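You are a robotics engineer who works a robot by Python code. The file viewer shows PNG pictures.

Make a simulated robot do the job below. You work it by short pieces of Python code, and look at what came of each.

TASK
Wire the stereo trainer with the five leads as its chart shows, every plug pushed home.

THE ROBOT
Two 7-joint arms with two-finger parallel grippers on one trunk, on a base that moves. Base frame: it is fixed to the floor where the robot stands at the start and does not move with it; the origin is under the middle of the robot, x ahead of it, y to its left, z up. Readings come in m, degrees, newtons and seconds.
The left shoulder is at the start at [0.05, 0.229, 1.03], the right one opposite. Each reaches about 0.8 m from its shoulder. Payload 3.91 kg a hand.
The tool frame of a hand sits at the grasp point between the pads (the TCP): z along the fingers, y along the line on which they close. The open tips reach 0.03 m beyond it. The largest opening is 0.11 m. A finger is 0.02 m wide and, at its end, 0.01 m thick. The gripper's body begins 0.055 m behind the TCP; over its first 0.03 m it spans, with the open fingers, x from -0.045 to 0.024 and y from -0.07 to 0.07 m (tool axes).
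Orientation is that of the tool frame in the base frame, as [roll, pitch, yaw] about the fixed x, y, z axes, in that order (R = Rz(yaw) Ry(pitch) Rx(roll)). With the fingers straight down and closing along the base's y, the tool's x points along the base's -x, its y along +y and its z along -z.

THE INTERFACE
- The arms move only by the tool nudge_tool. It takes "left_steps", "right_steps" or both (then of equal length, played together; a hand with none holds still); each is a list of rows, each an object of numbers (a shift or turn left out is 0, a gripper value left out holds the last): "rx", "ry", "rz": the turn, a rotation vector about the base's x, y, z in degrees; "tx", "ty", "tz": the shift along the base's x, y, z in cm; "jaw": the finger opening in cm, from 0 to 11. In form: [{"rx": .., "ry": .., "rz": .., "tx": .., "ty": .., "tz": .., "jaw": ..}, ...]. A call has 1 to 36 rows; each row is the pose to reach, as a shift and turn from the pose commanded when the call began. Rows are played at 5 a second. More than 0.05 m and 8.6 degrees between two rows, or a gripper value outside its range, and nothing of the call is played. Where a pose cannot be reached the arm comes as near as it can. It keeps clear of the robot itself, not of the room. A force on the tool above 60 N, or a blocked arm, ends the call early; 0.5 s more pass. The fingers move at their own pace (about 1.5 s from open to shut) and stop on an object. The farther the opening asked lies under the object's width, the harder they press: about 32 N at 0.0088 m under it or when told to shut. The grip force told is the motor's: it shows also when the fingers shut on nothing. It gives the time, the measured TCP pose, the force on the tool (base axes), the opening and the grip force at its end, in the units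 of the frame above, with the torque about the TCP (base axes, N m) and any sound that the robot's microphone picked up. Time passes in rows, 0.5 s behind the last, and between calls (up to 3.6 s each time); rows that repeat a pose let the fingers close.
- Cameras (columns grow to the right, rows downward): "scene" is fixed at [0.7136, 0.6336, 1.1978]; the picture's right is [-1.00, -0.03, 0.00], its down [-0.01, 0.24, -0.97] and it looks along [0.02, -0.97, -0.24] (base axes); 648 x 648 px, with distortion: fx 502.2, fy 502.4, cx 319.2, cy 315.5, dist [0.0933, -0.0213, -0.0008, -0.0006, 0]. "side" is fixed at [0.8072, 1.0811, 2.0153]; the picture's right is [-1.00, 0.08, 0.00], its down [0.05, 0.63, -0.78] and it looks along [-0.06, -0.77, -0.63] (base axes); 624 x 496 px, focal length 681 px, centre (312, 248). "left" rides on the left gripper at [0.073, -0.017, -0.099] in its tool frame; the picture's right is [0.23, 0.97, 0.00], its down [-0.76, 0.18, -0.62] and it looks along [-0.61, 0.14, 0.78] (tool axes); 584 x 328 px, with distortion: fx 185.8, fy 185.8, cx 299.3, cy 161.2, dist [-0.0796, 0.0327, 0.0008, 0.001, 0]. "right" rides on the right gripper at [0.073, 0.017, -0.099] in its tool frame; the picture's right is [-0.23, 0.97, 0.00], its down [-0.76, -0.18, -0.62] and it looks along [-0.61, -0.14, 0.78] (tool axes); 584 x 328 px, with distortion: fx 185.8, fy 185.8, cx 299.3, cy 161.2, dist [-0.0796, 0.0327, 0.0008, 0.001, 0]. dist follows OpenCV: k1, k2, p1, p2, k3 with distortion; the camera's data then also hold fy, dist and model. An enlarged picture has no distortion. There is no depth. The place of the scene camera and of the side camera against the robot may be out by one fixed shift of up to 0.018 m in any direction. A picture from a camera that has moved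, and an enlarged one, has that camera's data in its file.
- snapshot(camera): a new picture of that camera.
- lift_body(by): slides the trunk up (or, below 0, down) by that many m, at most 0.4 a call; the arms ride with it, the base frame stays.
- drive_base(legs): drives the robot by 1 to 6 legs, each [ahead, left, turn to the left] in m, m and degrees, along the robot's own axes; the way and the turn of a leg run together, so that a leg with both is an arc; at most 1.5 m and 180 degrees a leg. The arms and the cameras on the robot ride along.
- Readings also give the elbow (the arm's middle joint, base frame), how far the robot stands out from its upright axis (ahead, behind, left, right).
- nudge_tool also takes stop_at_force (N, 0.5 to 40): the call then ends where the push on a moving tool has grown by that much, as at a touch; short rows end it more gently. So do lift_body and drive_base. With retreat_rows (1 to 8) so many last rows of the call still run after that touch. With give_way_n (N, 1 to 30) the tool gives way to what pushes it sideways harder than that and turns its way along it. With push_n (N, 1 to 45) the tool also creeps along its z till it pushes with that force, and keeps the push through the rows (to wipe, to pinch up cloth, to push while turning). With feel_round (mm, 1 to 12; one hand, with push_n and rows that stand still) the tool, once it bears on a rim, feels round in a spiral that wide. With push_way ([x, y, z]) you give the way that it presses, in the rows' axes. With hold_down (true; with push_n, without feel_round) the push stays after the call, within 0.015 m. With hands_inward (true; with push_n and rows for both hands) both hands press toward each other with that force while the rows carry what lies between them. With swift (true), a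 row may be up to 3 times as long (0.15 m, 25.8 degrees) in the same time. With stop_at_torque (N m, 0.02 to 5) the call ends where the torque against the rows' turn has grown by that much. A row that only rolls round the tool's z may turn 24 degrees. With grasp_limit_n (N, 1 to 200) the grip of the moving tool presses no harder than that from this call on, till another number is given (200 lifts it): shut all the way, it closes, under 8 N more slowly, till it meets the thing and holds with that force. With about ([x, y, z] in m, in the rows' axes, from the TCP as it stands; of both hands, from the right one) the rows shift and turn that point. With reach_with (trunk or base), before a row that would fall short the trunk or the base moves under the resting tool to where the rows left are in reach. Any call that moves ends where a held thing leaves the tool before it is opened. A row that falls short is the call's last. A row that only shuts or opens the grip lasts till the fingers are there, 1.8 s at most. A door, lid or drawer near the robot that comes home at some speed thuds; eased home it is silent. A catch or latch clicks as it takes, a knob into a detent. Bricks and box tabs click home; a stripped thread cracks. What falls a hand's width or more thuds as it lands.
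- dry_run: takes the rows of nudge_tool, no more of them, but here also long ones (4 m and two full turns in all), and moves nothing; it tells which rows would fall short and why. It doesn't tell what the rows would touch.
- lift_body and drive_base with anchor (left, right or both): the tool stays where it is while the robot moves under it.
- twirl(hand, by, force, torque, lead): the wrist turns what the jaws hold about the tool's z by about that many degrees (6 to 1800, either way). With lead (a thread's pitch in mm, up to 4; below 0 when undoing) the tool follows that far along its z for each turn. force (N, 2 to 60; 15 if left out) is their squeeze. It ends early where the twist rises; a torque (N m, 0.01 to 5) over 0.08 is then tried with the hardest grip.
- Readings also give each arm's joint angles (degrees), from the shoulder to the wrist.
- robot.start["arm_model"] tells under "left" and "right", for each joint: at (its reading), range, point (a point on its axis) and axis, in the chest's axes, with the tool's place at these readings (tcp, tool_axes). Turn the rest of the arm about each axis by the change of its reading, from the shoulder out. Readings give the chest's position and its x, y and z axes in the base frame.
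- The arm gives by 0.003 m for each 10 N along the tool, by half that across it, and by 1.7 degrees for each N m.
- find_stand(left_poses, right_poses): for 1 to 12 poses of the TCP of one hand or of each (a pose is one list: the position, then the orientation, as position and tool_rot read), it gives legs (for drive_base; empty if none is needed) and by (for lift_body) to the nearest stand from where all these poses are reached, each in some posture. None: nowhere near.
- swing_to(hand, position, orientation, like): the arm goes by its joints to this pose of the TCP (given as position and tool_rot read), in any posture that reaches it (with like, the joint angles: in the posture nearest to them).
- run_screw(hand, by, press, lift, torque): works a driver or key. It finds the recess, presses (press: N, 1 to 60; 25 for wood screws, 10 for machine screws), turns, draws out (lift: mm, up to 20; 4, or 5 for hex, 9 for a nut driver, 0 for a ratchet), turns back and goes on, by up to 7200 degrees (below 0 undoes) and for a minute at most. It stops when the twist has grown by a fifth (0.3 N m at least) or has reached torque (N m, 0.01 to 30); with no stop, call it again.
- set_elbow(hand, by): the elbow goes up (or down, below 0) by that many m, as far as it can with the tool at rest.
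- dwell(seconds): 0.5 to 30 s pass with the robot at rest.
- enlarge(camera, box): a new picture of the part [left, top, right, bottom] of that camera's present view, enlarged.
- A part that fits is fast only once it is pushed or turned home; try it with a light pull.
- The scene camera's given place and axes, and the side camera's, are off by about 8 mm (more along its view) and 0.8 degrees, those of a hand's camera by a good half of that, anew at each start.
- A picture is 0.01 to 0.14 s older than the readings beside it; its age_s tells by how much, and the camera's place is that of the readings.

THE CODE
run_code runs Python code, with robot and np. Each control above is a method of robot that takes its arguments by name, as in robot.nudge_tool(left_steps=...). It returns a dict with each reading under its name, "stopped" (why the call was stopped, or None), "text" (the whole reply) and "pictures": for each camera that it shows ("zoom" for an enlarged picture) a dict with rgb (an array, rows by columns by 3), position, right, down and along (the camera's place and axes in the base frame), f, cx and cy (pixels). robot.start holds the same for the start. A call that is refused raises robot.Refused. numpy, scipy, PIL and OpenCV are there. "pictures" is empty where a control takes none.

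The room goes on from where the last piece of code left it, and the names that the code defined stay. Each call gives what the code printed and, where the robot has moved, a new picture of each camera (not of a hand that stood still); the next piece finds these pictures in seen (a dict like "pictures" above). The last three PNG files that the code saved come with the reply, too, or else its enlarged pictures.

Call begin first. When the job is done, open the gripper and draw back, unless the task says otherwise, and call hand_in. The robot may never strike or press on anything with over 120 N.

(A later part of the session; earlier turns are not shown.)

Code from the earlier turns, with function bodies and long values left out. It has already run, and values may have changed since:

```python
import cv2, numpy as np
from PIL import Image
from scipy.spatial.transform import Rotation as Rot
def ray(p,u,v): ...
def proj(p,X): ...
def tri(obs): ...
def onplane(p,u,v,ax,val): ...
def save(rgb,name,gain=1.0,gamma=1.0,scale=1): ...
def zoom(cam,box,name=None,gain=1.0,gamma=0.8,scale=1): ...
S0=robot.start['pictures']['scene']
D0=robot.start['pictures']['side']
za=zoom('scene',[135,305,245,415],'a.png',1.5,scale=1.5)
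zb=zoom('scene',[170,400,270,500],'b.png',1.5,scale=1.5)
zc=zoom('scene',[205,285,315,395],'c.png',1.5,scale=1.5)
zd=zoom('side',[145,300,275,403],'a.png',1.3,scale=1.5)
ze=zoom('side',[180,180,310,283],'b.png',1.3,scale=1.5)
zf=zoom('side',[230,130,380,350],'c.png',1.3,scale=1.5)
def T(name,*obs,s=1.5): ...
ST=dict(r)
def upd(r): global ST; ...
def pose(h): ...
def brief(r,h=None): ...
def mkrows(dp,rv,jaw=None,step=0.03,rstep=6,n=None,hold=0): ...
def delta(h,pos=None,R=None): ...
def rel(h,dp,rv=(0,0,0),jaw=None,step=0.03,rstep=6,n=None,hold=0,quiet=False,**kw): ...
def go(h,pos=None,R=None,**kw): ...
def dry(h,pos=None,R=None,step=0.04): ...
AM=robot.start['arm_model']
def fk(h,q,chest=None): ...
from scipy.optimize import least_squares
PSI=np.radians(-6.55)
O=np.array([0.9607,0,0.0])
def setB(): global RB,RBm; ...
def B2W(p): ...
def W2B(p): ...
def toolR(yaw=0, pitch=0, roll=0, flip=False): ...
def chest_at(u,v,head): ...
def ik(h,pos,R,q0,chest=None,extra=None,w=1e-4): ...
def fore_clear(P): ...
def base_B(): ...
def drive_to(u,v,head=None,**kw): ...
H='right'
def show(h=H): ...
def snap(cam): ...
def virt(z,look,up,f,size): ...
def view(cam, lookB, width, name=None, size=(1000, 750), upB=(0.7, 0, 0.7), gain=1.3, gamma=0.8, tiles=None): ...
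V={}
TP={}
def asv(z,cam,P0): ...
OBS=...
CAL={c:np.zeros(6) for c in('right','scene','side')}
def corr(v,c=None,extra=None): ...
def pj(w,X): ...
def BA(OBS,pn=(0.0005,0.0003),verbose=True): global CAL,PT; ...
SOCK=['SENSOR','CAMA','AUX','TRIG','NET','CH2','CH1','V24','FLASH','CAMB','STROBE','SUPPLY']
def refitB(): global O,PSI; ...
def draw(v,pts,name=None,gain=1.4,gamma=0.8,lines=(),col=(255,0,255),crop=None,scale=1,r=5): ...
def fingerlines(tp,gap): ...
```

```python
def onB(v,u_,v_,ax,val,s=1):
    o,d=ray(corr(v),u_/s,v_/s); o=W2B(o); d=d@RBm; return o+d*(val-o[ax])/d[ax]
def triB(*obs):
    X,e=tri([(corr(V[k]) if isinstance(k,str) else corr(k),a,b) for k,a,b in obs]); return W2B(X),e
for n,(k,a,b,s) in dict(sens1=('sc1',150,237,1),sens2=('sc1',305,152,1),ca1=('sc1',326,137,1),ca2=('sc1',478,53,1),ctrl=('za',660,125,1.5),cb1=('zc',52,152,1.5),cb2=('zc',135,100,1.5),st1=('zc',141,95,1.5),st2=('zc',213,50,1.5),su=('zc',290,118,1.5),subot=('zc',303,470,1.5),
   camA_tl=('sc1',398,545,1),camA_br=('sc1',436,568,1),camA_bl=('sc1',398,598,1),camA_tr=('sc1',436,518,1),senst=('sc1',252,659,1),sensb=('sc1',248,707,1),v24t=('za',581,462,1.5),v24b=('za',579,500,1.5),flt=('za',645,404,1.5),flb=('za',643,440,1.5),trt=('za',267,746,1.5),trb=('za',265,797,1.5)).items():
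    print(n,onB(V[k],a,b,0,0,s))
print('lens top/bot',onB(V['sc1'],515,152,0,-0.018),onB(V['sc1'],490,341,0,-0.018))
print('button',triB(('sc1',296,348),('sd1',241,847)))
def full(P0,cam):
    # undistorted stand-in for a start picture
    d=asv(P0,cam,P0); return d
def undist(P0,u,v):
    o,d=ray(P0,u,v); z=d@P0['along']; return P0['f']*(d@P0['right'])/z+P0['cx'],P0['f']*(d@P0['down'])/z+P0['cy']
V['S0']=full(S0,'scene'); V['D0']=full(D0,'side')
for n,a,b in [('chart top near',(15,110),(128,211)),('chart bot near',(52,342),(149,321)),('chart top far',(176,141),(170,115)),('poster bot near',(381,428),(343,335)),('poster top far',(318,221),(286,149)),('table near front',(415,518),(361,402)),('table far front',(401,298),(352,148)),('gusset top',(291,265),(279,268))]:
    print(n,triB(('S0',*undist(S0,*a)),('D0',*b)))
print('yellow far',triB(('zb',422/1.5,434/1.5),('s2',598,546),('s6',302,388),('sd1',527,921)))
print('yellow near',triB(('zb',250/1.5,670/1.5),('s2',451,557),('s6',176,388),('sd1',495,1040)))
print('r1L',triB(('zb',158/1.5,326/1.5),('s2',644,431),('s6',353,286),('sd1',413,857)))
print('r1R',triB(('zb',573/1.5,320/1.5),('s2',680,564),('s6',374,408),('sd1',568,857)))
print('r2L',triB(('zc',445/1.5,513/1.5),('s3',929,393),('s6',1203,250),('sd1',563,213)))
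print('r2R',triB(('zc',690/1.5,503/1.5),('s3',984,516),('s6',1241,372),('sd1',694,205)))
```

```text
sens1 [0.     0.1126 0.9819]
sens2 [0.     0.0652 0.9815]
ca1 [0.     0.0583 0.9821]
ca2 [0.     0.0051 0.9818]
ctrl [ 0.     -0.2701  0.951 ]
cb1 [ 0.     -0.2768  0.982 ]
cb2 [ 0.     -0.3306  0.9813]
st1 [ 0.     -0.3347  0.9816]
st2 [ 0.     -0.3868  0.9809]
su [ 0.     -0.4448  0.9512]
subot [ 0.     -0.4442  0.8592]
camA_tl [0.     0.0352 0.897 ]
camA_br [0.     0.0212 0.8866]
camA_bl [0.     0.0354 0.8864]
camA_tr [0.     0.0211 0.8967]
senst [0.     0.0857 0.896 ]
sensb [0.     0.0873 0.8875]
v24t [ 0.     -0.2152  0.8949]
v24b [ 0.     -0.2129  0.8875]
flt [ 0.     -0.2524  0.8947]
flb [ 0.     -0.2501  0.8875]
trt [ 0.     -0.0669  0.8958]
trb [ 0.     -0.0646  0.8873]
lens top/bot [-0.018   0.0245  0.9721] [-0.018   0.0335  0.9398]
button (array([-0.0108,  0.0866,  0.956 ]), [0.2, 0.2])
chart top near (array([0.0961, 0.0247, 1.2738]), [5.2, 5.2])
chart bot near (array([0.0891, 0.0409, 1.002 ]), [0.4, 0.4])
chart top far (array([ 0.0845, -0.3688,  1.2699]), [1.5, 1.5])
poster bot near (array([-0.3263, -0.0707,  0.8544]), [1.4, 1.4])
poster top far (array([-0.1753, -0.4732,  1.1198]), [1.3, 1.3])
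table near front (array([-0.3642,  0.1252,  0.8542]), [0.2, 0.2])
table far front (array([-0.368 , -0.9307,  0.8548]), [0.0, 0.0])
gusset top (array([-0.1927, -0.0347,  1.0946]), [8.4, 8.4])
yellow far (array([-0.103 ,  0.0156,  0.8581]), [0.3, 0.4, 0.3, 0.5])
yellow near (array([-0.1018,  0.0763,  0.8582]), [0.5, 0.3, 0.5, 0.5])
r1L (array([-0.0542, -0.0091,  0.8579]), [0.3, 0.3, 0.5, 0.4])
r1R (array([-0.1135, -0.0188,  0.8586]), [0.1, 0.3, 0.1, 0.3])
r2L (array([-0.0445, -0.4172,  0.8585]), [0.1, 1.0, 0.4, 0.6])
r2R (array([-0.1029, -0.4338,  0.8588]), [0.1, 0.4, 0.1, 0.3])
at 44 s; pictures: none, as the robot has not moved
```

```python
ZT=0.851
def sdbox(P,lo,hi):
    lo=np.array(lo);hi=np.array(hi); q=np.abs(P-(lo+hi)/2)-(hi-lo)/2
    return np.linalg.norm(np.maximum(q,0),axis=1)+np.minimum(q.max(1),0)
def sdcyl_u(P,c,r,u0,u1):
    a=np.hypot(P[:,1]-c[0],P[:,2]-c[1])-r; b=np.abs(P[:,0]-(u0+u1)/2)-(u1-u0)/2
    return np.hypot(np.maximum(a,0),np.maximum(b,0))+np.minimum(np.maximum(a,b),0)
def seg2(P2,a,b):
    a=np.array(a);b=np.array(b); t=np.clip((P2-a)@(b-a)/((b-a)@(b-a)),0,1); return np.linalg.norm(P2-a-t[:,None]*(b-a),axis=1)
def sdposter(P):
    d=seg2(P[:,[0,2]],(-0.175,1.118),(-0.325,0.855)); dv=np.maximum(0,np.maximum(P[:,1]+0.065,-0.488-P[:,1]))
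    return np.hypot(d,dv)-0.004
def sdgus(P,v0):
    T=np.array([(-0.143,0.852),(-0.19,1.09),(-0.32,0.852)]); P2=P[:,[0,2]]
    d=np.min([seg2(P2,T[i],T[(i+1)%3]) for i in range(3)],0)
    ins=np.all([ (T[(i+1)%3][0]-T[i][0])*(P2[:,1]-T[i][1])-(T[(i+1)%3][1]-T[i][1])*(P2[:,0]-T[i][0])>0 for i in range(3)],0)
    return np.hypot(np.where(ins,0,d),P[:,1]-v0)-0.003
ENV=dict(
 sensor=lambda P:np.minimum(sdbox(P,(0,0.059,0.85),(0.075,0.114,0.983)),sdcyl_u(P,(0.0865,0.956),0.0075,-0.011,0)),
 camA=lambda P:np.minimum(sdbox(P,(0,0.001,0.85),(0.075,0.057,0.983)),sdcyl_u(P,(0.0285,0.956),0.016,-0.018,0)),
 ctrl=lambda P:sdbox(P,(0,-0.277,0.85),(0.075,-0.003,0.952)),
 camB=lambda P:np.minimum(sdbox(P,(0,-0.336,0.85),(0.075,-0.28,0.983)),sdcyl_u(P,(-0.3084,0.956),0.016,-0.018,0)),
 strobe=lambda P:sdbox(P,(-0.002,-0.394,0.85),(0.075,-0.338,0.983)),
 supply=lambda P:sdbox(P,(0,-0.453,0.85),(0.075,-0.397,0.952)),
 chart=lambda P:sdbox(P,(0.083,-0.38,0.85),(0.11,0.045,1.28)),
 wall=lambda P:0.105-P[:,0],
 poster=sdposter, gusN=lambda P:sdgus(P,-0.151), gusF=lambda P:sdgus(P,-0.401),
 parts=lambda P:np.minimum(sdbox(P,(-0.21,-0.93,0.85),(0.06,-0.665,0.885)),sdbox(P,(-0.33,-0.93,0.85),(-0.19,-0.58,0.95))),
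)
def boxpts(lo,hi,d=0.008):
    ax=[np.linspace(l,h,max(2,int(np.ceil((h-l)/d))+1)) for l,h in zip(lo,hi)]
    G=np.stack(np.meshgrid(*ax,indexing='ij'),-1).reshape(-1,3)
    return G[np.any(np.isclose(G,lo)|np.isclose(G,hi),axis=1)]
BODY=np.vstack([boxpts((-0.024,-0.057,-0.103),(0.024,0.057,-0.055)),boxpts((-0.045,-0.04,-0.095),(-0.024,0.04,-0.055))])
def handpts(gap):
    F=[]
    for s in(1,-1):
        for lo,hi in(((-0.01,gap/2,0),(0.01,gap/2+0.0105,0.03)),((-0.0115,gap/2,-0.055),(0.0115,gap/2+0.015,0))):
            F.append(boxpts(lo,hi,0.006)*[1,s,1])
    F=np.vstack(F)
    cam=np.array([[0.082,0.019,-0.11],[0.06,0.014,-0.116],[0.045,0.01,-0.12]])
    wr=np.array([[0,0,z] for z in(-0.125,-0.145,-0.165,-0.19)])
    return dict(fingers=(F,0),body=(BODY,0),camera=(cam,np.array([0.022,0.014,0.012])),wrist=(wr,np.array([0.037,0.037,0.04,0.05])))
_hp={}
def clearance(pos,R,gap,P=None,top=3):
    g=round(gap,3)
    if g not in _hp: _hp[g]=handpts(g)
    parts={k:(W2B(pos+R.apply(X)),r) for k,(X,r) in _hp[g].items()}
    if P is not None:
        Pb=W2B(P); s=np.linspace(0,1,16)[:,None]
        parts['forearm']=(Pb[5]+(Pb[3]-Pb[5])*s,0.04+0.012*s[:,0]); parts['elbow']=(Pb[3:4],0.07); parts['upper']=(Pb[1]+(Pb[3]-Pb[1])*s,0.055)
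    out=[]
    for k,(X,r) in parts.items():
        for e,f in ENV.items(): out.append((float(np.min(f(X)-r)),k,e))
    out.sort(); return [(round(d*1000,1),k,e) for d,k,e in out[:top]]
def jac(h,q,chest=None):
    P,t,Rt,A=fk(h,q,chest); return np.vstack([np.cross(A,t-P).T,A.T]),t,Rt,P
def track(h,q,pos,R,chest=None,n=30,W=None):
    q=np.array(q,float); _,t0,R0,_=jac(h,q,chest); R0=Rot.from_matrix(R0); rv=(R*R0.inv()).as_rotvec()
    lo,hi=np.array(AM[h]['range']).T; out=[]
    for i in range(1,n+1):
        tp=t0+(pos-t0)*i/n; Rt_=Rot.from_rotvec(rv*i/n)*R0
        for it in range(4):
            J,t,Rt,P=jac(h,q,chest); e=np.r_[tp-t,(Rt_*Rot.from_matrix(Rt).inv()).as_rotvec()]
            Wd=np.ones(7) if W is None else W.copy()
            for _ in range(3):
                dq=np.degrees(Wd*(J.T@np.linalg.solve((J*Wd)@J.T+1e-6*np.eye(6),e)))
                bad=((q+dq>hi+0.5)|(q+dq<lo-0.5))&(Wd>0)
                if not bad.any(): break
                Wd[bad]=0
            q=q+np.clip(dq,-10,10)
        out.append((q.copy(),tp,Rt_,np.linalg.norm(e[:3])+0.1*np.linalg.norm(e[3:])))
    return out
hist=[[128.5,43.6,-115.8,83.2,-63.7,95.8,-95.5],[105.5,15.5,-115.3,41.2,-64.4,88.2,-108.3],[127.6,75.9,-120.6,108.2,-80.1,92.6,-99.5],[128.9,81.0,-111.5,112.5,-77.9,103.3,-158.1],[121.4,31.2,-123.0,73.0,-59.9,84.5,-17.5],[134.2,42.1,-125.2,104.4,-75.1,83.2,100.0]]
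hist=[[140.1,32.5,-87.6,90.9,-43.6,115.3,-109.6]]+hist
for a,b in zip(hist[:-1],hist[1:]):
    _,t,Rt,_=fk(H,b); o=track(H,a,t,Rot.from_matrix(Rt)); print(o[-1][0].round(1),b)
for n in SOCK:
    s=W2B(PT[n])
    for th in(15,25):
        R=toolR(0,th); p=B2W(s+[-0.018,0,0])-R.apply([0,0,0.024]); print(n,th,clearance(p,R,0.016))
```

```text
[ 123.5   45.  -107.8   83.2  -67.9   99.4  -93.9] [128.5, 43.6, -115.8, 83.2, -63.7, 95.8, -95.5]
[ 105.6   15.5 -115.6   41.2  -64.1   88.1 -108.3] [105.5, 15.5, -115.3, 41.2, -64.4, 88.2, -108.3]
[ 130.5   75.5 -124.   108.2  -79.5   91.8  -99.7] [127.6, 75.9, -120.6, 108.2, -80.1, 92.6, -99.5]
[ 132.8   80.7 -115.9  112.5  -77.5  102.6 -158.3] [128.9, 81.0, -111.5, 112.5, -77.9, 103.3, -158.1]
[ 118.7   32.5 -118.    73.   -63.6   86.9  -16.2] [121.4, 31.2, -123.0, 73.0, -59.9, 84.5, -17.5]
[ 145.1   34.  -141.5  104.4  -65.1   71.8   95.8] [134.2, 42.1, -125.2, 104.4, -75.1, 83.2, 100.0]
SENSOR 15 [(-3.5, 'body', 'camA'), (-3.5, 'body', 'sensor'), (6.7, 'fingers', 'sensor')]
SENSOR 25 [(6.3, 'fingers', 'sensor'), (10.5, 'body', 'sensor'), (10.5, 'body', 'camA')]
CAMA 15 [(-3.2, 'body', 'camA'), (-3.2, 'body', 'sensor'), (2.5, 'fingers', 'camA')]
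CAMA 25 [(6.6, 'fingers', 'camA'), (7.1, 'body', 'camA'), (10.8, 'body', 'sensor')]
AUX 15 [(-3.5, 'body', 'camA'), (6.7, 'fingers', 'ctrl'), (13.2, 'fingers', 'camA')]
AUX 25 [(6.3, 'fingers', 'ctrl'), (10.5, 'body', 'camA'), (13.0, 'fingers', 'camA')]
TRIG 15 [(6.7, 'fingers', 'ctrl'), (18.2, 'body', 'camA'), (25.4, 'body', 'ctrl')]
TRIG 25 [(6.3, 'fingers', 'ctrl'), (20.1, 'wrist', 'poster'), (27.8, 'body', 'camA')]
NET 15 [(6.8, 'fingers', 'ctrl'), (25.4, 'body', 'ctrl'), (49.4, 'body', 'camA')]
NET 25 [(6.4, 'fingers', 'ctrl'), (20.0, 'wrist', 'poster'), (32.0, 'body', 'ctrl')]
CH2 15 [(6.9, 'fingers', 'ctrl'), (24.6, 'camera', 'gusN'), (25.3, 'body', 'ctrl')]
CH2 25 [(6.5, 'fingers', 'ctrl'), (10.4, 'camera', 'gusN'), (20.0, 'wrist', 'poster')]
CH1 15 [(6.7, 'fingers', 'ctrl'), (15.1, 'camera', 'gusN'), (24.8, 'body', 'ctrl')]
CH1 25 [(-5.1, 'camera', 'gusN'), (6.3, 'fingers', 'ctrl'), (20.4, 'wrist', 'poster')]
V24 15 [(6.7, 'fingers', 'ctrl'), (17.7, 'body', 'camB'), (25.0, 'body', 'ctrl')]
V24 25 [(6.4, 'fingers', 'ctrl'), (20.2, 'wrist', 'poster'), (22.8, 'camera', 'gusN')]
FLASH 15 [(-3.8, 'body', 'camB'), (6.7, 'fingers', 'ctrl'), (12.5, 'fingers', 'camB')]
FLASH 25 [(6.3, 'fingers', 'ctrl'), (10.5, 'body', 'camB'), (12.2, 'fingers', 'camB')]
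CAMB 15 [(-3.9, 'body', 'camB'), (-3.9, 'body', 'strobe'), (2.3, 'fingers', 'camB')]
CAMB 25 [(6.5, 'fingers', 'camB'), (6.6, 'body', 'camB'), (8.7, 'body', 'strobe')]
STROBE 15 [(-3.8, 'body', 'strobe'), (-3.8, 'body', 'camB'), (4.9, 'fingers', 'strobe')]
STROBE 25 [(4.6, 'fingers', 'strobe'), (8.8, 'body', 'strobe'), (10.8, 'body', 'camB')]
SUPPLY 15 [(-4.3, 'body', 'strobe'), (6.7, 'fingers', 'supply'), (13.1, 'fingers', 'strobe')]
SUPPLY 25 [(-5.8, 'camera', 'gusF'), (6.3, 'fingers', 'supply'), (8.5, 'body', 'strobe')]
at 44 s; pictures: none, as the robot has not moved
```

```python
def cur_chest(): return np.array(ST['chest position']),np.array(ST['chest axes']).T
def grasp_pose(ptB,yaw,th,roll=0,zt=0.024):
    R=toolR(yaw,th,roll); return B2W(ptB)-R.apply([0,0,zt]),R
def evalpath(way,chest=None,q=None,gap=0.02,n=12,verbose=True):
    q=np.array(ST[H+'_joint angles']) if q is None else q; worst=1e9
    for name,(p,R) in way:
        o=track(H,q,p,R,chest,n=n); q=o[-1][0]
        cs=sorted([c for (qq,tp,Rt,e) in o[1::2] for c in clearance(tp,Rt,gap,fk(H,qq,chest)[0],top=8) if c[1]!='fingers'])
        ca=[c for c in cs if c[1] in('forearm','elbow','upper')][:1]
        P=fk(H,q,chest)[0]
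        if verbose: print('   %-8s'%name,'err %.3f'%max(x[3] for x in o),q.round(0),'elb',W2B(P[3]).round(2),cs[:1],ca)
    return q
for head,v0 in [(0,0.35),(0,0.45),(20,0.3),(35,0.25)]:
    ch=chest_at(-0.63,v0,head); print(head,v0)
    evalpath([('above',grasp_pose([-0.148,0.076,1.18],0,10)),('pick',grasp_pose([-0.148,0.076,0.858],0,25)),('pre',grasp_pose([-0.06,0.086,0.891],0,25)),('in',grasp_pose([-0.018,0.086,0.891],0,25))],ch)
```

```text
0 0.35
   above    err 0.239 [ 121.   45. -132.   46.  -58.   84.  169.] elb [-0.38 -0.09  1.39] [(144.9, 'forearm', 'wall')] [(144.9, 'forearm', 'wall')]
   pick     err 0.204 [  69.   36. -132.   45.  -46.   17.  169.] elb [-0.34 -0.05  1.17] [(-39.1, 'forearm', 'poster')] [(-39.1, 'forearm', 'poster')]
   pre      err 0.153 [  73.   23. -132.   26.  -42.   32.  169.] elb [-0.31  0.02  1.18] [(-29.4, 'forearm', 'poster')] [(-29.4, 'forearm', 'poster')]
   in       err 0.116 [  71.   16. -132.   15.  -41.   37.  169.] elb [-0.3   0.05  1.17] [(-25.7, 'body', 'ctrl')] [(19.0, 'forearm', 'camA')]
0 0.45
   above    err 0.179 [ 137.   55. -135.   56.  -65.   91.  170.] elb [-0.44 -0.03  1.41] [(155.9, 'body', 'poster')] [(206.4, 'forearm', 'wall')]
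   pick     err 0.252 [  77.   50. -135.   59.  -53.   15.  170.] elb [-0.38 -0.01  1.22] [(-1.9, 'forearm', 'poster')] [(-1.9, 'forearm', 'poster')]
   pre      err 0.092 [  85.   36. -144.   47.  -39.   24.  169.] elb [-0.32  0.05  1.24] [(9.7, 'forearm', 'poster')] [(9.7, 'forearm', 'poster')]
   in       err 0.060 [  85.   30. -146.   42.  -37.   27.  172.] elb [-0.31  0.08  1.24] [(-8.5, 'body', 'camA')] [(64.8, 'forearm', 'camA')]
20 0.3
   above    err 0.318 [ 145.   82. -138.   60.  -84.   90.  169.] elb [-0.36 -0.17  1.32] [(104.5, 'forearm', 'wall')] [(104.5, 'forearm', 'wall')]
   pick     err 0.387 [ 135.   96. -138.   67.  -86.   63.  169.] elb [-0.4  -0.19  1.25] [(-2.1, 'camera', 'poster')] [(71.6, 'forearm', 'poster')]
   pre      err 0.345 [ 135.   98. -138.   71.  -87.   63.  169.] elb [-0.41 -0.19  1.25] [(-4.9, 'camera', 'poster')] [(63.8, 'forearm', 'poster')]
   in       err 0.320 [ 125.   95. -138.   72.  -80.   53.  169.] elb [-0.4  -0.19  1.26] [(1.9, 'camera', 'poster')] [(42.3, 'forearm', 'poster')]
35 0.25
   above    err 0.349 [ 159.  116. -112.   74. -127.  110.  165.] elb [-0.32 -0.16  1.16] [(60.0, 'forearm', 'poster')] [(60.0, 'forearm', 'poster')]
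   pick     err 0.256 [ 159.  142. -136.   83. -133.   69.  172.] elb [-0.4  -0.11  1.05] [(-42.6, 'forearm', 'poster')] [(-42.6, 'forearm', 'poster')]
   pre      err 0.206 [ 169.  147. -134.   88. -144.   78.  171.] elb [-0.38 -0.07  1.03] [(-47.0, 'forearm', 'poster')] [(-47.0, 'forearm', 'poster')]
   in       err 0.196 [ 169.  147. -135.   87. -144.   77.  171.] elb [-0.38 -0.07  1.03] [(-44.6, 'forearm', 'poster')] [(-44.6, 'forearm', 'poster')]
at 44 s; pictures: none, as the robot has not moved
```

```python
r=go(H,B2W([-0.12,-0.15,1.25]),toolR(-90,0),step=0.02,rstep=6,quiet=True)
r=go(H,B2W([-0.12,-0.15,1.25]),toolR(0,0),step=0.02,rstep=6,jaw=4); show()
c,C=cur_chest()
dry('left',c+C@np.array([0.25,0.42,-0.08]))
r=go('left',c+C@np.array([0.25,0.42,-0.08]),step=0.025)
for head,v0 in [(0,0.35),(0,0.45),(20,0.3),(35,0.25)]:
    ch=chest_at(-0.63,v0,head); print(head,v0)
    evalpath([('above',grasp_pose([-0.148,0.076,1.18],0,10)),('pick',grasp_pose([-0.148,0.076,0.858],0,25)),('pre',grasp_pose([-0.06,0.086,0.891],0,25)),('in',grasp_pose([-0.018,0.086,0.891],0,25))],ch)
```

```text
t 51.2 stopped: None
  right [0.8455, -0.1373, 1.25] [179.9, 0.1, 173.8] F [-0.4, -0.1, 0.1] gap 0.0397 gf 0.0 q [119.2, 46.4, -104.2, 84.9, -71.0, 99.0, -92.8] elb [0.7813, -0.4277, 1.3863]
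  # right joints allow a turn about the tool's z of: [270.0, -80.0]
  # stops so far: 1
tcpB [-0.1229 -0.1512  1.25  ] elbB [-0.156 -0.446  1.386] wristB [-0.122 -0.152  1.44 ] poster clear 0.258 chestB [-0.654 -0.352  1.279]
every row is in reach
t 55.0 stopped: None
  left [0.1888, 0.1937, 1.1987] [-179.9, -0.1, -136.5] F [1.1, -0.5, -0.2] gap 0.1099 gf 0.1 q [120.0, 103.5, -91.4, 130.2, -76.4, 115.4, -150.1] elb [-0.0691, 0.1099, 1.2578]
  # left joints allow a turn about the tool's z of: [20.0, -320.0]
  # stops so far: 1
0 0.35
   above    err 0.000 [ 115.   56. -103.  103.  -82.   88. -134.] elb [-0.41 -0.12  1.36] [(155.9, 'body', 'poster')] [(206.5, 'forearm', 'wall')]
   pick     err 0.000 [  78.   53. -118.  102. -138.   45. -103.] elb [-0.39 -0.12  1.23] [(73.0, 'forearm', 'poster')] [(73.0, 'forearm', 'poster')]
   pre      err 0.000 [  83.   44. -117.   86. -119.   43. -119.] elb [-0.35 -0.08  1.24] [(37.7, 'body', 'camA')] [(55.9, 'forearm', 'poster')]
   in       err 0.000 [  82.   38. -115.   74. -110.   41. -128.] elb [-0.33 -0.05  1.24] [(10.6, 'body', 'camA')] [(50.5, 'forearm', 'poster')]
0 0.45
   above    err 0.000 [ 117.   66. -104.   97.  -83.   90. -150.] elb [-0.45 -0.06  1.34] [(155.9, 'body', 'poster')] [(206.5, 'forearm', 'wall')]
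   pick     err 0.000 [  79.   64. -120.   97. -129.   34. -122.] elb [-0.43 -0.05  1.24] [(80.0, 'body', 'poster')] [(91.3, 'forearm', 'poster')]
   pre      err 0.000 [  84.   53. -118.   81. -108.   36. -138.] elb [-0.38 -0.02  1.25] [(37.7, 'body', 'camA')] [(82.0, 'forearm', 'poster')]
   in       err 0.000 [  82.   46. -116.   68.  -98.   36. -148.] elb [-0.36  0.01  1.24] [(10.6, 'body', 'camA')] [(80.1, 'forearm', 'poster')]
20 0.3
   above    err 0.000 [ 124.   82. -105.  120.  -84.   99. -122.] elb [-0.35 -0.16  1.31] [(131.4, 'body', 'wall')] [(153.1, 'forearm', 'wall')]
   pick     err 0.000 [  84.   72. -132.  117. -153.   48.  -81.] elb [-0.31 -0.14  1.25] [(54.1, 'forearm', 'poster')] [(54.1, 'forearm', 'poster')]
   pre      err 0.000 [  92.   66. -131.  105. -133.   45.  -97.] elb [-0.28 -0.11  1.27] [(37.7, 'body', 'camA')] [(37.8, 'forearm', 'poster')]
   in       err 0.000 [  92.   61. -130.   95. -124.   41. -104.] elb [-0.26 -0.09  1.27] [(10.6, 'body', 'camA')] [(36.2, 'forearm', 'poster')]
35 0.25
   above    err 0.000 [ 131.   98. -102.  130.  -86.  111. -114.] elb [-0.29 -0.17  1.26] [(111.3, 'elbow', 'poster')] [(111.3, 'elbow', 'poster')]
   pick     err 0.000 [  90.   85. -146.  125. -162.   53.  -68.] elb [-0.25 -0.14  1.26] [(36.2, 'forearm', 'poster')] [(36.2, 'forearm', 'poster')]
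   pre      err 0.000 [  99.   83. -141.  114. -141.   49.  -87.] elb [-0.24 -0.13  1.27] [(24.9, 'forearm', 'poster')] [(24.9, 'forearm', 'poster')]
   in       err 0.000 [ 100.   79. -140.  106. -134.   45.  -93.] elb [-0.22 -0.11  1.28] [(10.6, 'body', 'camA')] [(26.4, 'forearm', 'poster')]
at 55 s; pictures: scene, right, left, side
```

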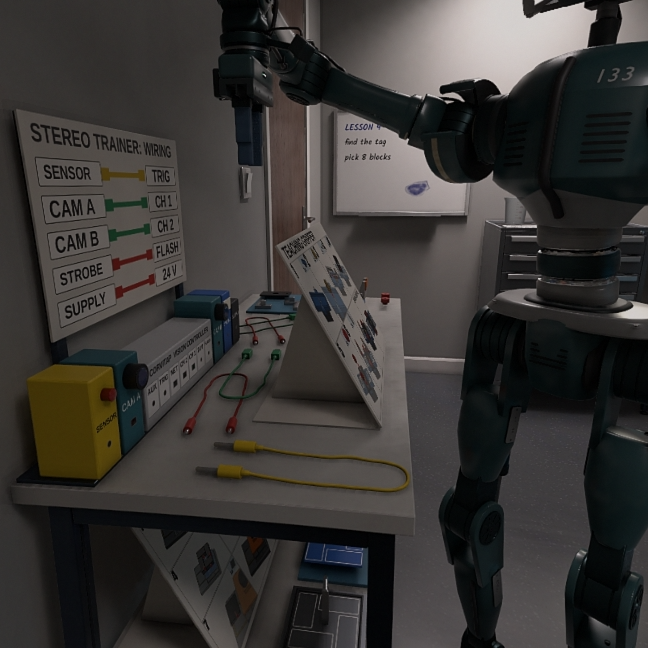

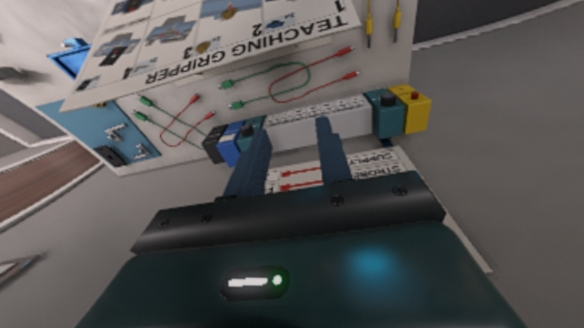

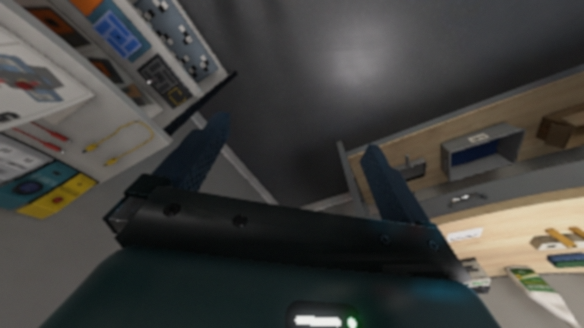

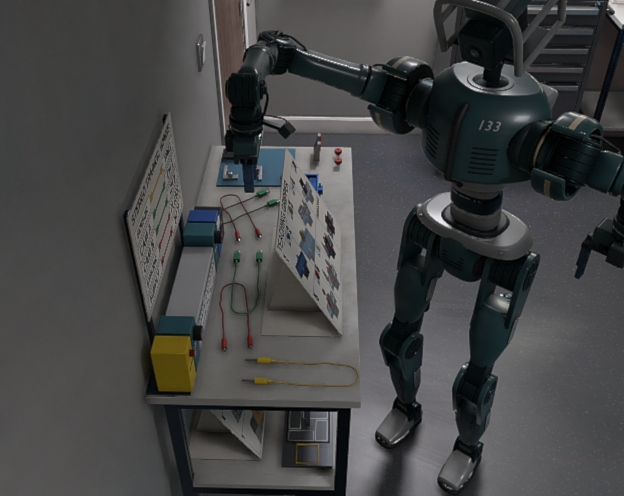

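```python
L=seen['left']; print(ST['stands out'])
print('leg foot',onplane(L,339,143,2,0.0),'top corner if z=.85',onplane(L,368,200,2,0.85), onplane(L,584,135,2,0.85))
L0=robot.start['pictures']['left']
print(onplane(L0,448,52,2,0.0),onplane(L0,584,85,2,0.85))
z=zoom('left',[300,50,584,260],'a.png',1.2,scale=1.5)
```

```text
[0.555, 0.295, 0.595, 0.509]
leg foot [0.3365 1.0148 0.    ] top corner if z=.85 [0.2306 0.7287 0.85  ] [-0.3668  0.7829  0.85  ]
[0.3328 1.0079 0.    ] [0.3711 0.6855 0.85  ]
at 55 s; pictures: a.png
```

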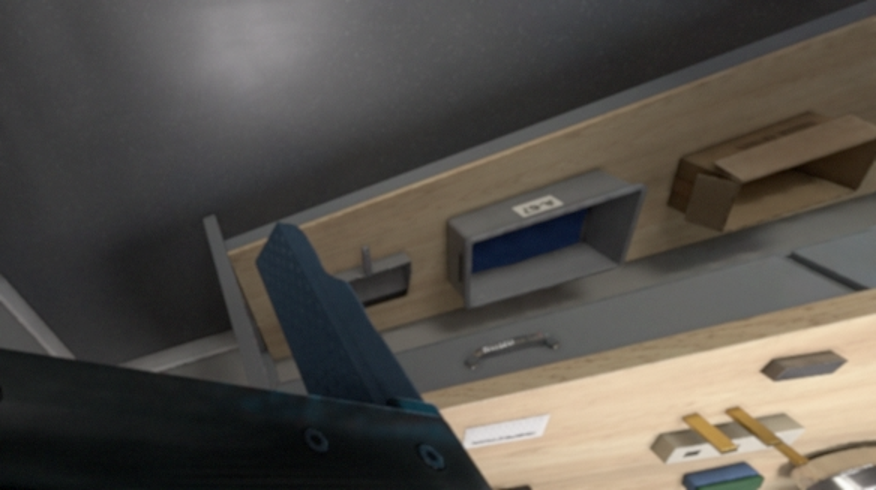

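```python
r=drive_to(-0.74,-0.2,0)
r=drive_to(-0.74,0.35)
r=drive_to(-0.66,0.35)
show()
```

```text
base [-0.746 -0.201 -0.219] stopped None
base [-0.742  0.364  0.981] stopped None
base [-0.661  0.35   1.181] stopped None
tcpB [-0.1585  0.0871  1.2496] elbB [-0.403 -0.084  1.389] wristB [-0.16   0.087  1.441] poster clear 0.309 chestB [-0.662  0.352  1.284]
at 66 s; pictures: scene, right, left, side
```

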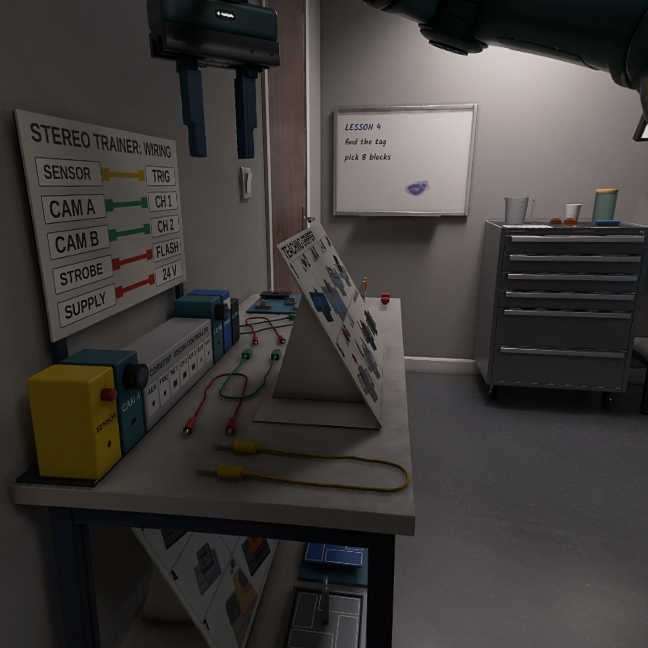

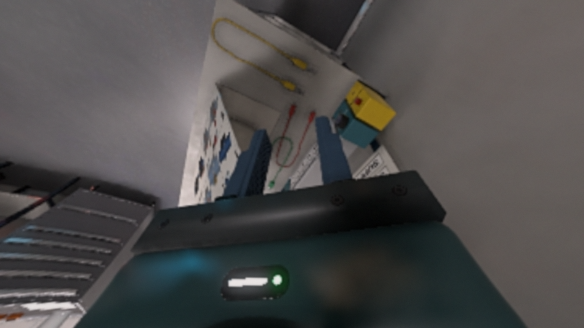

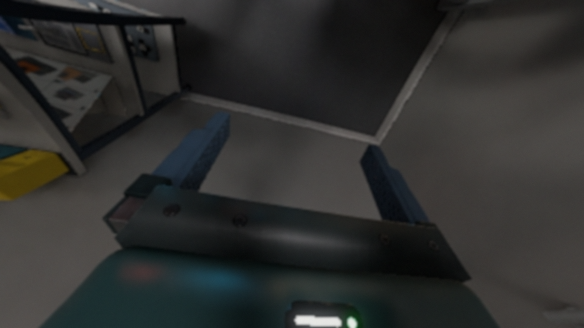

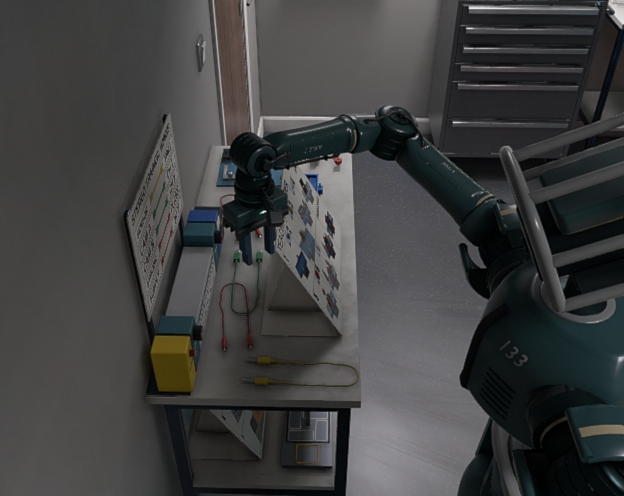

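```python
def nowclear(top=3):
    p,R=pose(H); return clearance(p,R,ST[H+'_finger_gap'],fk(H,ST[H+'_joint angles'])[0],top)
def move(p,R=None,jaw=None,margin=8,armmargin=12,step=0.015,rstep=4,seg=0.08,quiet=True,check=True,**kw):
    # straight move in pieces, each checked against the clearance model from the real joint angles
    p=np.array(p); R=pose(H)[1] if R is None else R
    p0,R0=pose(H); rv=(R*R0.inv()).as_rotvec(degrees=True)
    ns=max(1,int(np.ceil(np.linalg.norm(p-p0)/seg)),int(np.ceil(np.linalg.norm(rv)/35)))
    for i in range(1,ns+1):
        if check:
            o=track(H,ST[H+'_joint angles'],p,R,n=max(6,4*(ns-i+1)))
            off=pose(H)[0]-fk(H,ST[H+'_joint angles'])[1]; gap=max(ST[H+'_finger_gap'],(jaw or 0)/100)
            cs=sorted([c for k,(qq,tp,Rt,e) in enumerate(o) for c in clearance(tp+off*(1-(k+1)/len(o)),Rt,gap,fk(H,qq)[0],top=6)])
            bad=[c for c in cs if c[0]<(armmargin if c[1] in('forearm','elbow','upper') else margin)]
            err=max(x[3] for x in o)
            if bad or err>0.003:
                print('NOT MOVED (piece %d/%d):'%(i,ns),bad[:3],'err %.3f'%err,o[-1][0].round(0)); raise RuntimeError('unsafe')
        r=go(H,p0+(p-p0)*i/ns,Rot.from_rotvec(rv*i/ns,degrees=True)*R0,jaw=jaw,step=step,rstep=rstep,quiet=True,**kw)
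        if r['stopped'] or 'short' in r['text']:
            brief(r,H); raise RuntimeError('stopped')
    pe,Re=pose(H)
    print('at',W2B(pe),'err mm',((pe-p)@RBm*1000).round(1),'deg',((Re*R.inv()).as_rotvec(degrees=True)@RBm).round(1),'q',ST[H+'_joint angles'],'F',ST[H+'_force'],'gap',ST[H+'_finger_gap'],nowclear(2))
    return r
move(B2W([-0.15,0.07,1.10]),toolR(0,25),jaw=7)
move(B2W([-0.13,0.05,0.95]),toolR(0,45))
V['s7']=view('right',[0,-0.03,0.89],0.34,'a.png',size=(1400,800))
```

```text
at [-0.1508  0.0712  1.101 ] err mm [-0.8  1.2  1. ] deg [ 0.1 -0.1  0. ] q [106.0, 61.7, -111.5, 110.7, -105.9, 64.7, -125.5] F [-0.4, -0.2, -0.1] gap 0.0701 [(80.4, 'body', 'poster'), (82.3, 'fingers', 'poster')]
at [-0.1308  0.0502  0.9502] err mm [-0.8  0.2  0.2] deg [ 0.  -0.2  0.1] q [79.3, 61.1, -114.5, 105.1, -161.1, 41.6, -91.9] F [-0.3, -0.7, -0.2] gap 0.0701 [(56.2, 'body', 'poster'), (74.1, 'wrist', 'poster')]
at 73 s; pictures: scene, right, side, a.png
```

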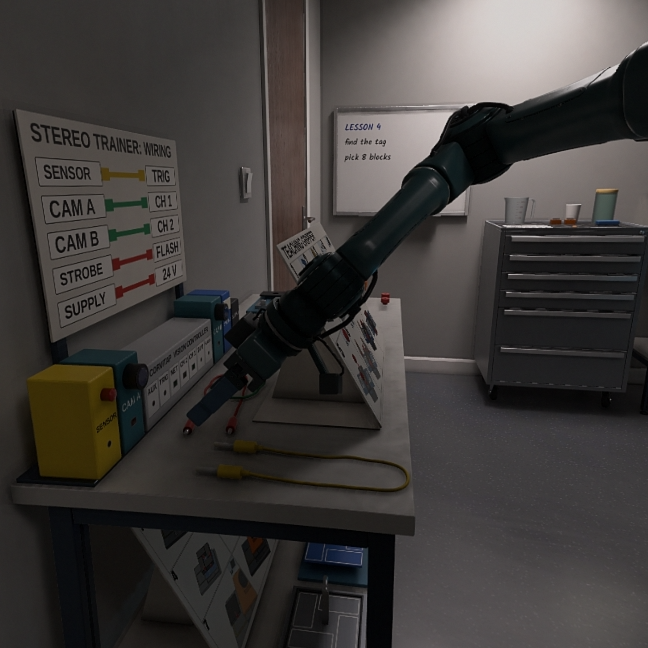

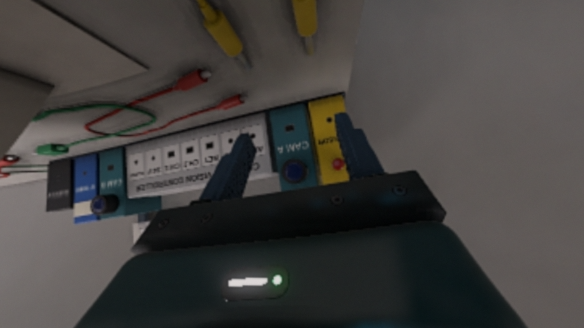

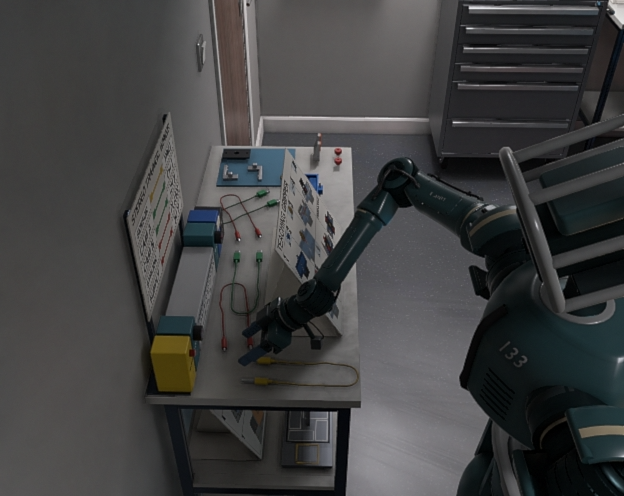

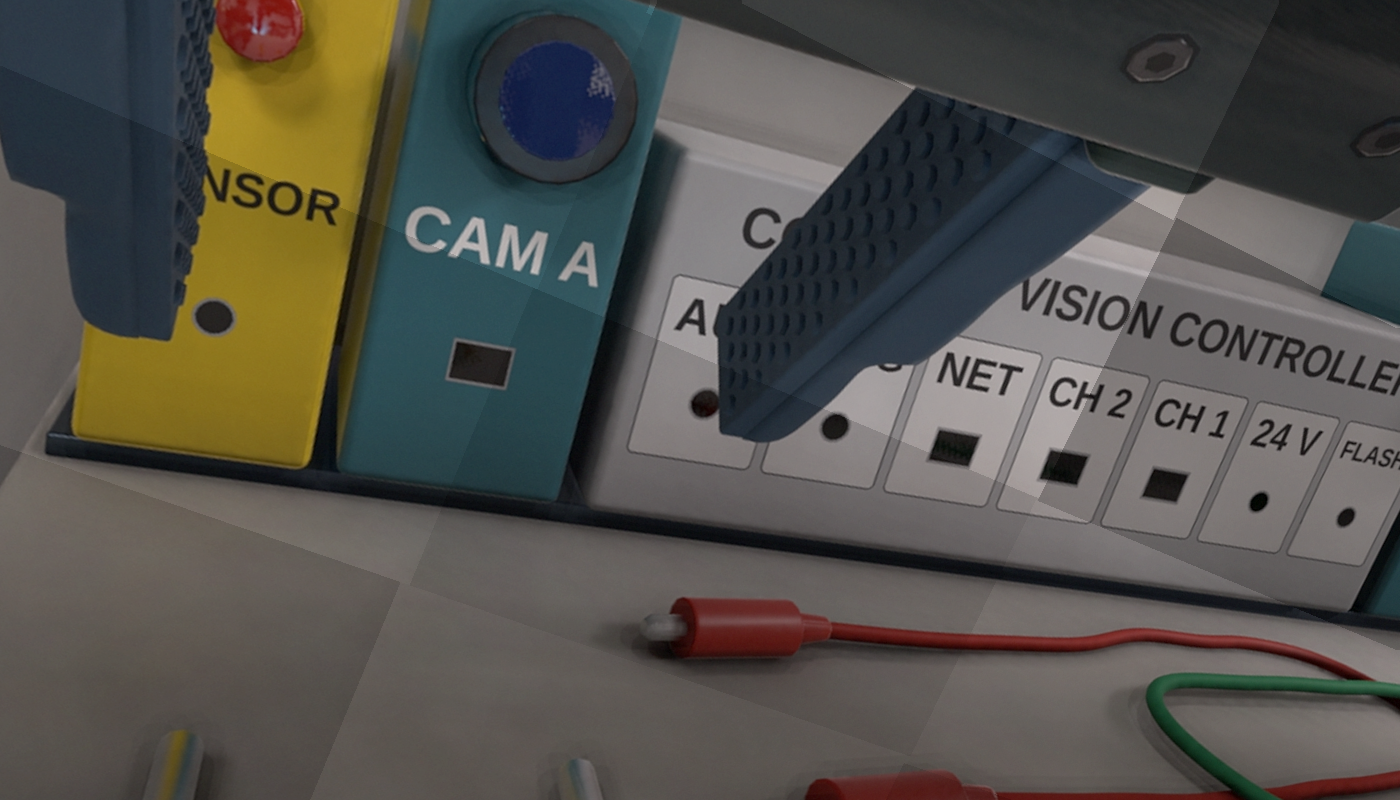

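```python
OBS['s7']=dict(SENSOR=(213,317),CAMA=(480,364),TRIG=(835,427),NET=(955,448),CH2=(1065,467),CH1=(1165,485),V24=(1259,502),FLASH=(1346,517),lensA=(557,101))
for n,q in OBS['s7'].items(): print(n,(pj(corr(V['s7']),PT[n])-q).round(1))
move(B2W([-0.12,0.09,0.99]),toolR(-20,22,-30))
V['s8']=view('right',[-0.02,-0.05,0.89],0.36,'a.png',size=(1400,800))
```

```text
SENSOR [-1.  -7.3]
CAMA [-3.8 -7.6]
TRIG [-3.3 -6.4]
NET [-4.5 -6. ]
CH2 [-5.4 -4.6]
CH1 [-5.2 -3.4]
V24 [-5.1 -4.3]
FLASH [-5.3 -3.7]
lensA [-1.7 -7.4]
at [-0.1202  0.0911  0.9909] err mm [-0.2  1.1  0.9] deg [ 0.1 -0.1  0.3] q [89.1, 31.0, -114.5, 85.1, -117.5, 88.7, -104.4] F [1.1, 0.2, 0.0] gap 0.0701 [(82.5, 'fingers', 'sensor'), (95.5, 'fingers', 'camA')]
at 77 s; pictures: scene, right, side, a.png
```

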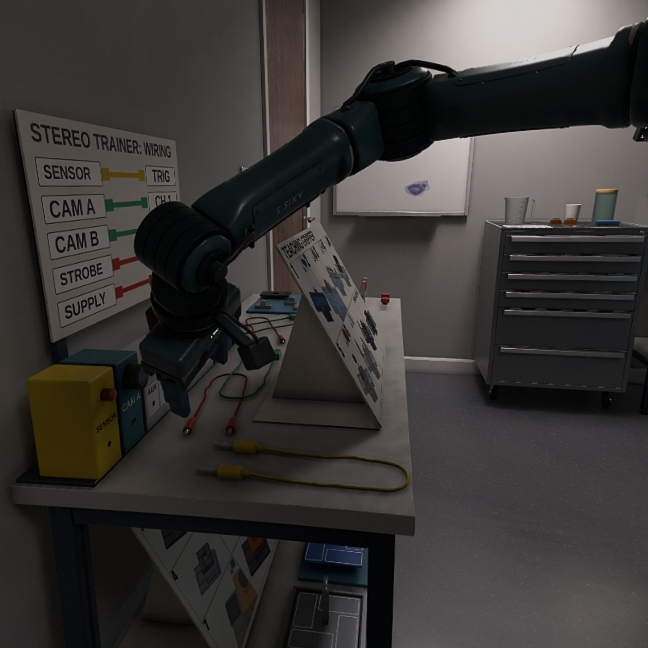

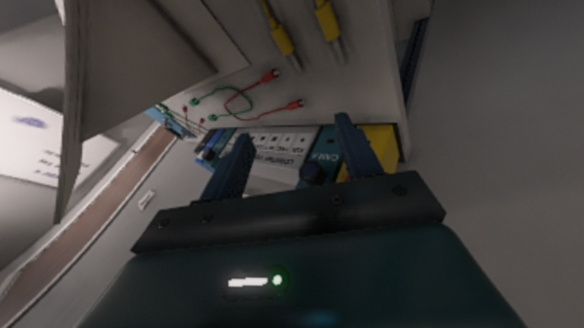

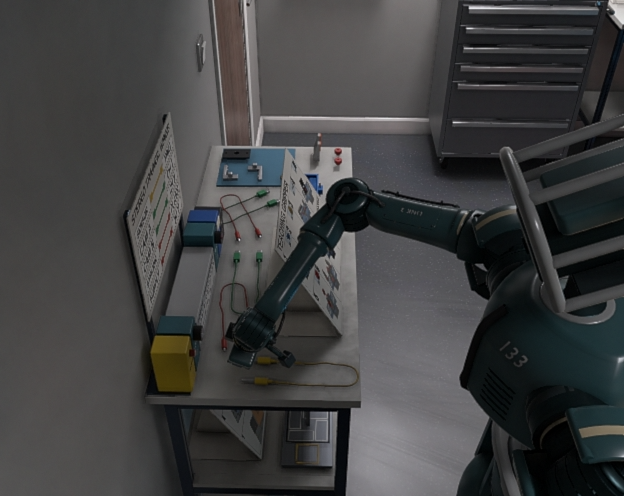

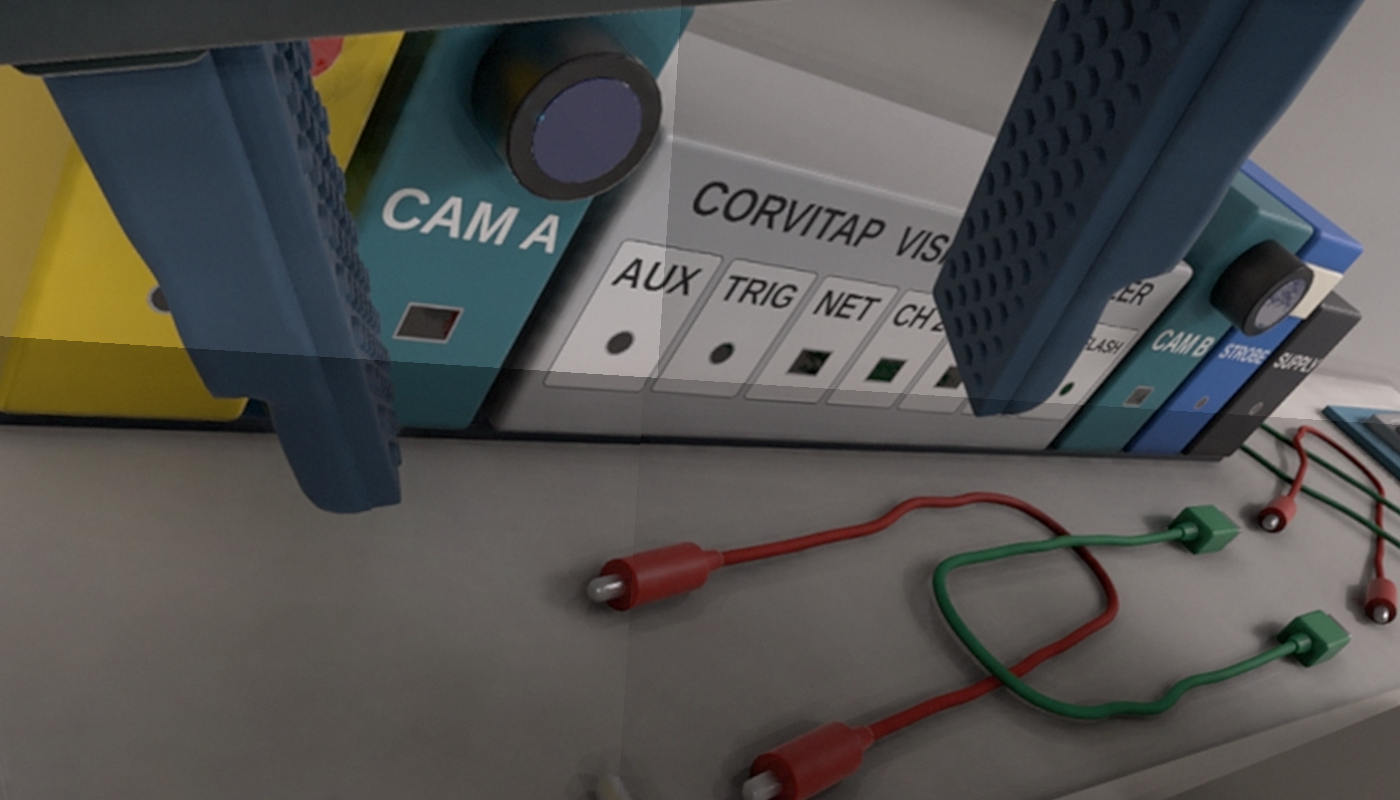

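```python
OBS['s8']=dict(CAMA=(427,323),AUX=(620,342),TRIG=(721,353),NET=(809,362),CH2=(884,370),FLASH=(1067,388),CAMB=(1139,396),STROBE=(1202,402),SUPPLY=(1256,408),lensA=(587,131),lensB=(1285,293))
BA(OBS); refitB()
draw(V['s7'],[],'b.png',lines=fingerlines(V['s7']['tool'],0.07),crop=(0,0,1400,600))
Image.fromarray(np.hstack([draw(V['hs5'],[],lines=fingerlines(*TP['5']))[:700],draw(V['hd5'],[],lines=fingerlines(*TP['5']))])).save('c.png')
```

```text
s1 rms 0.77 {} (array([-0.01, -0.01,  0.  ]), array([-0.27,  0.07,  0.07]))
s2 rms 0.66 {} (array([ 0.  , -0.03, -0.01]), array([-0.23, -0.07, -0.21]))
s3 rms 0.61 {} (array([ 0.01,  0.03, -0.01]), array([ 0.31, -0.15, -0.21]))
s4 rms 0.83 {'gn': [0.2, 2.5]} (array([ 0.01, -0.02,  0.  ]), array([-0.19, -0.07,  0.  ]))
s5 rms 0.83 {} (array([-0.01,  0.  ,  0.02]), array([ 0.12,  0.3 , -0.17]))
s6 rms 0.56 {} (array([-0.01, -0.01, -0.  ]), array([-0.24,  0.02,  0.25]))
za rms 0.53 {} 
zb rms 0.46 {} 
zc rms 0.46 {} 
sc1 rms 0.38 {} 
sd1 rms 0.99 {'CH1': [0.1, -2.5], 'bn': [-0.7, -2.9]} 
s7 rms 0.47 {} (array([-0.01,  0.  , -0.  ]), array([ 0.18,  0.23, -0.08]))
s8 rms 1.95 {'lensB': [-3.5, 8.2]} (array([0.02, 0.07, 0.01]), array([ 0.33, -0.33,  0.38]))
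right [ 0.12 -0.54 -0.08] [ 6.8  1.1 -7.2] +- [0.05 0.05 0.06] [0.4 0.5 0.5]
scene [-0.73 -0.32 -0.28] [-9.5  0.6 -1.3] +- [0.08 0.11 0.21] [2.1 1.8 1.9]
side [ 0.13  0.28 -0.03] [-15.  -10.3  -7.4] +- [0.11 0.11 0.12] [3.3 3.5 3.1]
AUX [ 0.9808 -0.0291  0.8896] [ 0.0002 -0.0292  0.8896] [0.3 0.3 0.5]
CAMA [0.9868 0.0279 0.8896] [0.     0.0281 0.8896] [0.3 0.3 0.5]
CAMB [ 0.9507 -0.3063  0.8899] [-0.0004 -0.3081  0.8899] [0.3 0.3 0.6]
CH1 [ 0.965  -0.176   0.8895] [ 0.     -0.177   0.8895] [0.2 0.3 0.6]
CH2 [ 0.9688 -0.1392  0.8897] [-0.0001 -0.14    0.8897] [0.2 0.3 0.5]
FLASH [ 0.957  -0.2495  0.8899] [-0.0002 -0.2509  0.8899] [0.2 0.3 0.6]
NET [ 0.9729 -0.1026  0.8898] [ 0.     -0.1032  0.8898] [0.2 0.3 0.5]
SENSOR [0.9932 0.0854 0.8894] [0.0003 0.0859 0.8894] [0.4 0.3 0.5]
STROBE [ 0.9444 -0.3637  0.8902] [-0.0006 -0.3658  0.8902] [0.3 0.4 0.7]
SUPPLY [ 0.9384 -0.4214  0.89  ] [-0.0005 -0.4238  0.89  ] [0.4 0.5 0.7]
TRIG [ 0.9769 -0.0659  0.8897] [ 0.0001 -0.0662  0.8897] [0.2 0.3 0.5]
V24 [ 0.961  -0.2128  0.8897] [-0.0001 -0.214   0.8897] [0.2 0.3 0.6]
bf [ 0.7992 -0.4686  0.8534] [-0.1339 -0.4855  0.8534] [0.6 1.6 2.3]
bn [ 0.8442 -0.0516  0.8524] [-0.1333 -0.0661  0.8524] [0.4 0.4 0.8]
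g1L [ 0.8996 -0.3637  0.8606] [-0.0452 -0.3705  0.8606] [0.4 0.5 0.9]
g1R [ 0.8399 -0.3602  0.8608] [-0.1049 -0.3734  0.8608] [0.4 0.5 0.9]
gf [ 0.798 -0.383  0.854] [-0.1442 -0.4005  0.854 ] [0.6 1.3 2.5]
gn [ 0.8249 -0.1341  0.8521] [-0.1438 -0.1502  0.8521] [0.4 0.4 1. ]
lensA [0.9692 0.0296 0.9536] [-0.0176  0.0279  0.9536] [0.4 0.4 0.6]
lensB [ 0.9326 -0.3041  0.9549] [-0.0186 -0.3078  0.9549] [0.4 0.5 0.8]
ptn [ 0.8044 -0.0469  1.1146] [-0.1733 -0.0656  1.1146] [0.3 0.3 0.8]
-6.176795627367602 [0.9839 0.     0.    ]
AUX [ 0.     -0.0292  0.8896]
CAMA [-0.0002  0.0281  0.8896]
CAMB [-0.0001 -0.3081  0.8899]
CH1 [ 0.0001 -0.177   0.8895]
CH2 [-0.     -0.1401  0.8897]
FLASH [ 0.0001 -0.2509  0.8899]
NET [ 0.     -0.1032  0.8898]
SENSOR [0.     0.0859 0.8894]
STROBE [-0.0002 -0.3658  0.8902]
SUPPLY [ 0.     -0.4239  0.89  ]
TRIG [ 0.0001 -0.0662  0.8897]
V24 [ 0.0001 -0.214   0.8897]
bf [-0.1333 -0.4858  0.8534]
bn [-0.1334 -0.0663  0.8524]
g1L [-0.0448 -0.3706  0.8606]
g1R [-0.1045 -0.3736  0.8608]
gf [-0.1437 -0.4007  0.854 ]
gn [-0.1437 -0.1505  0.8521]
lensA [-0.0179  0.0278  0.9536]
lensB [-0.0183 -0.3079  0.9549]
ptn [-0.1734 -0.0659  1.1146]
at 77 s; pictures: b.png, c.png
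```

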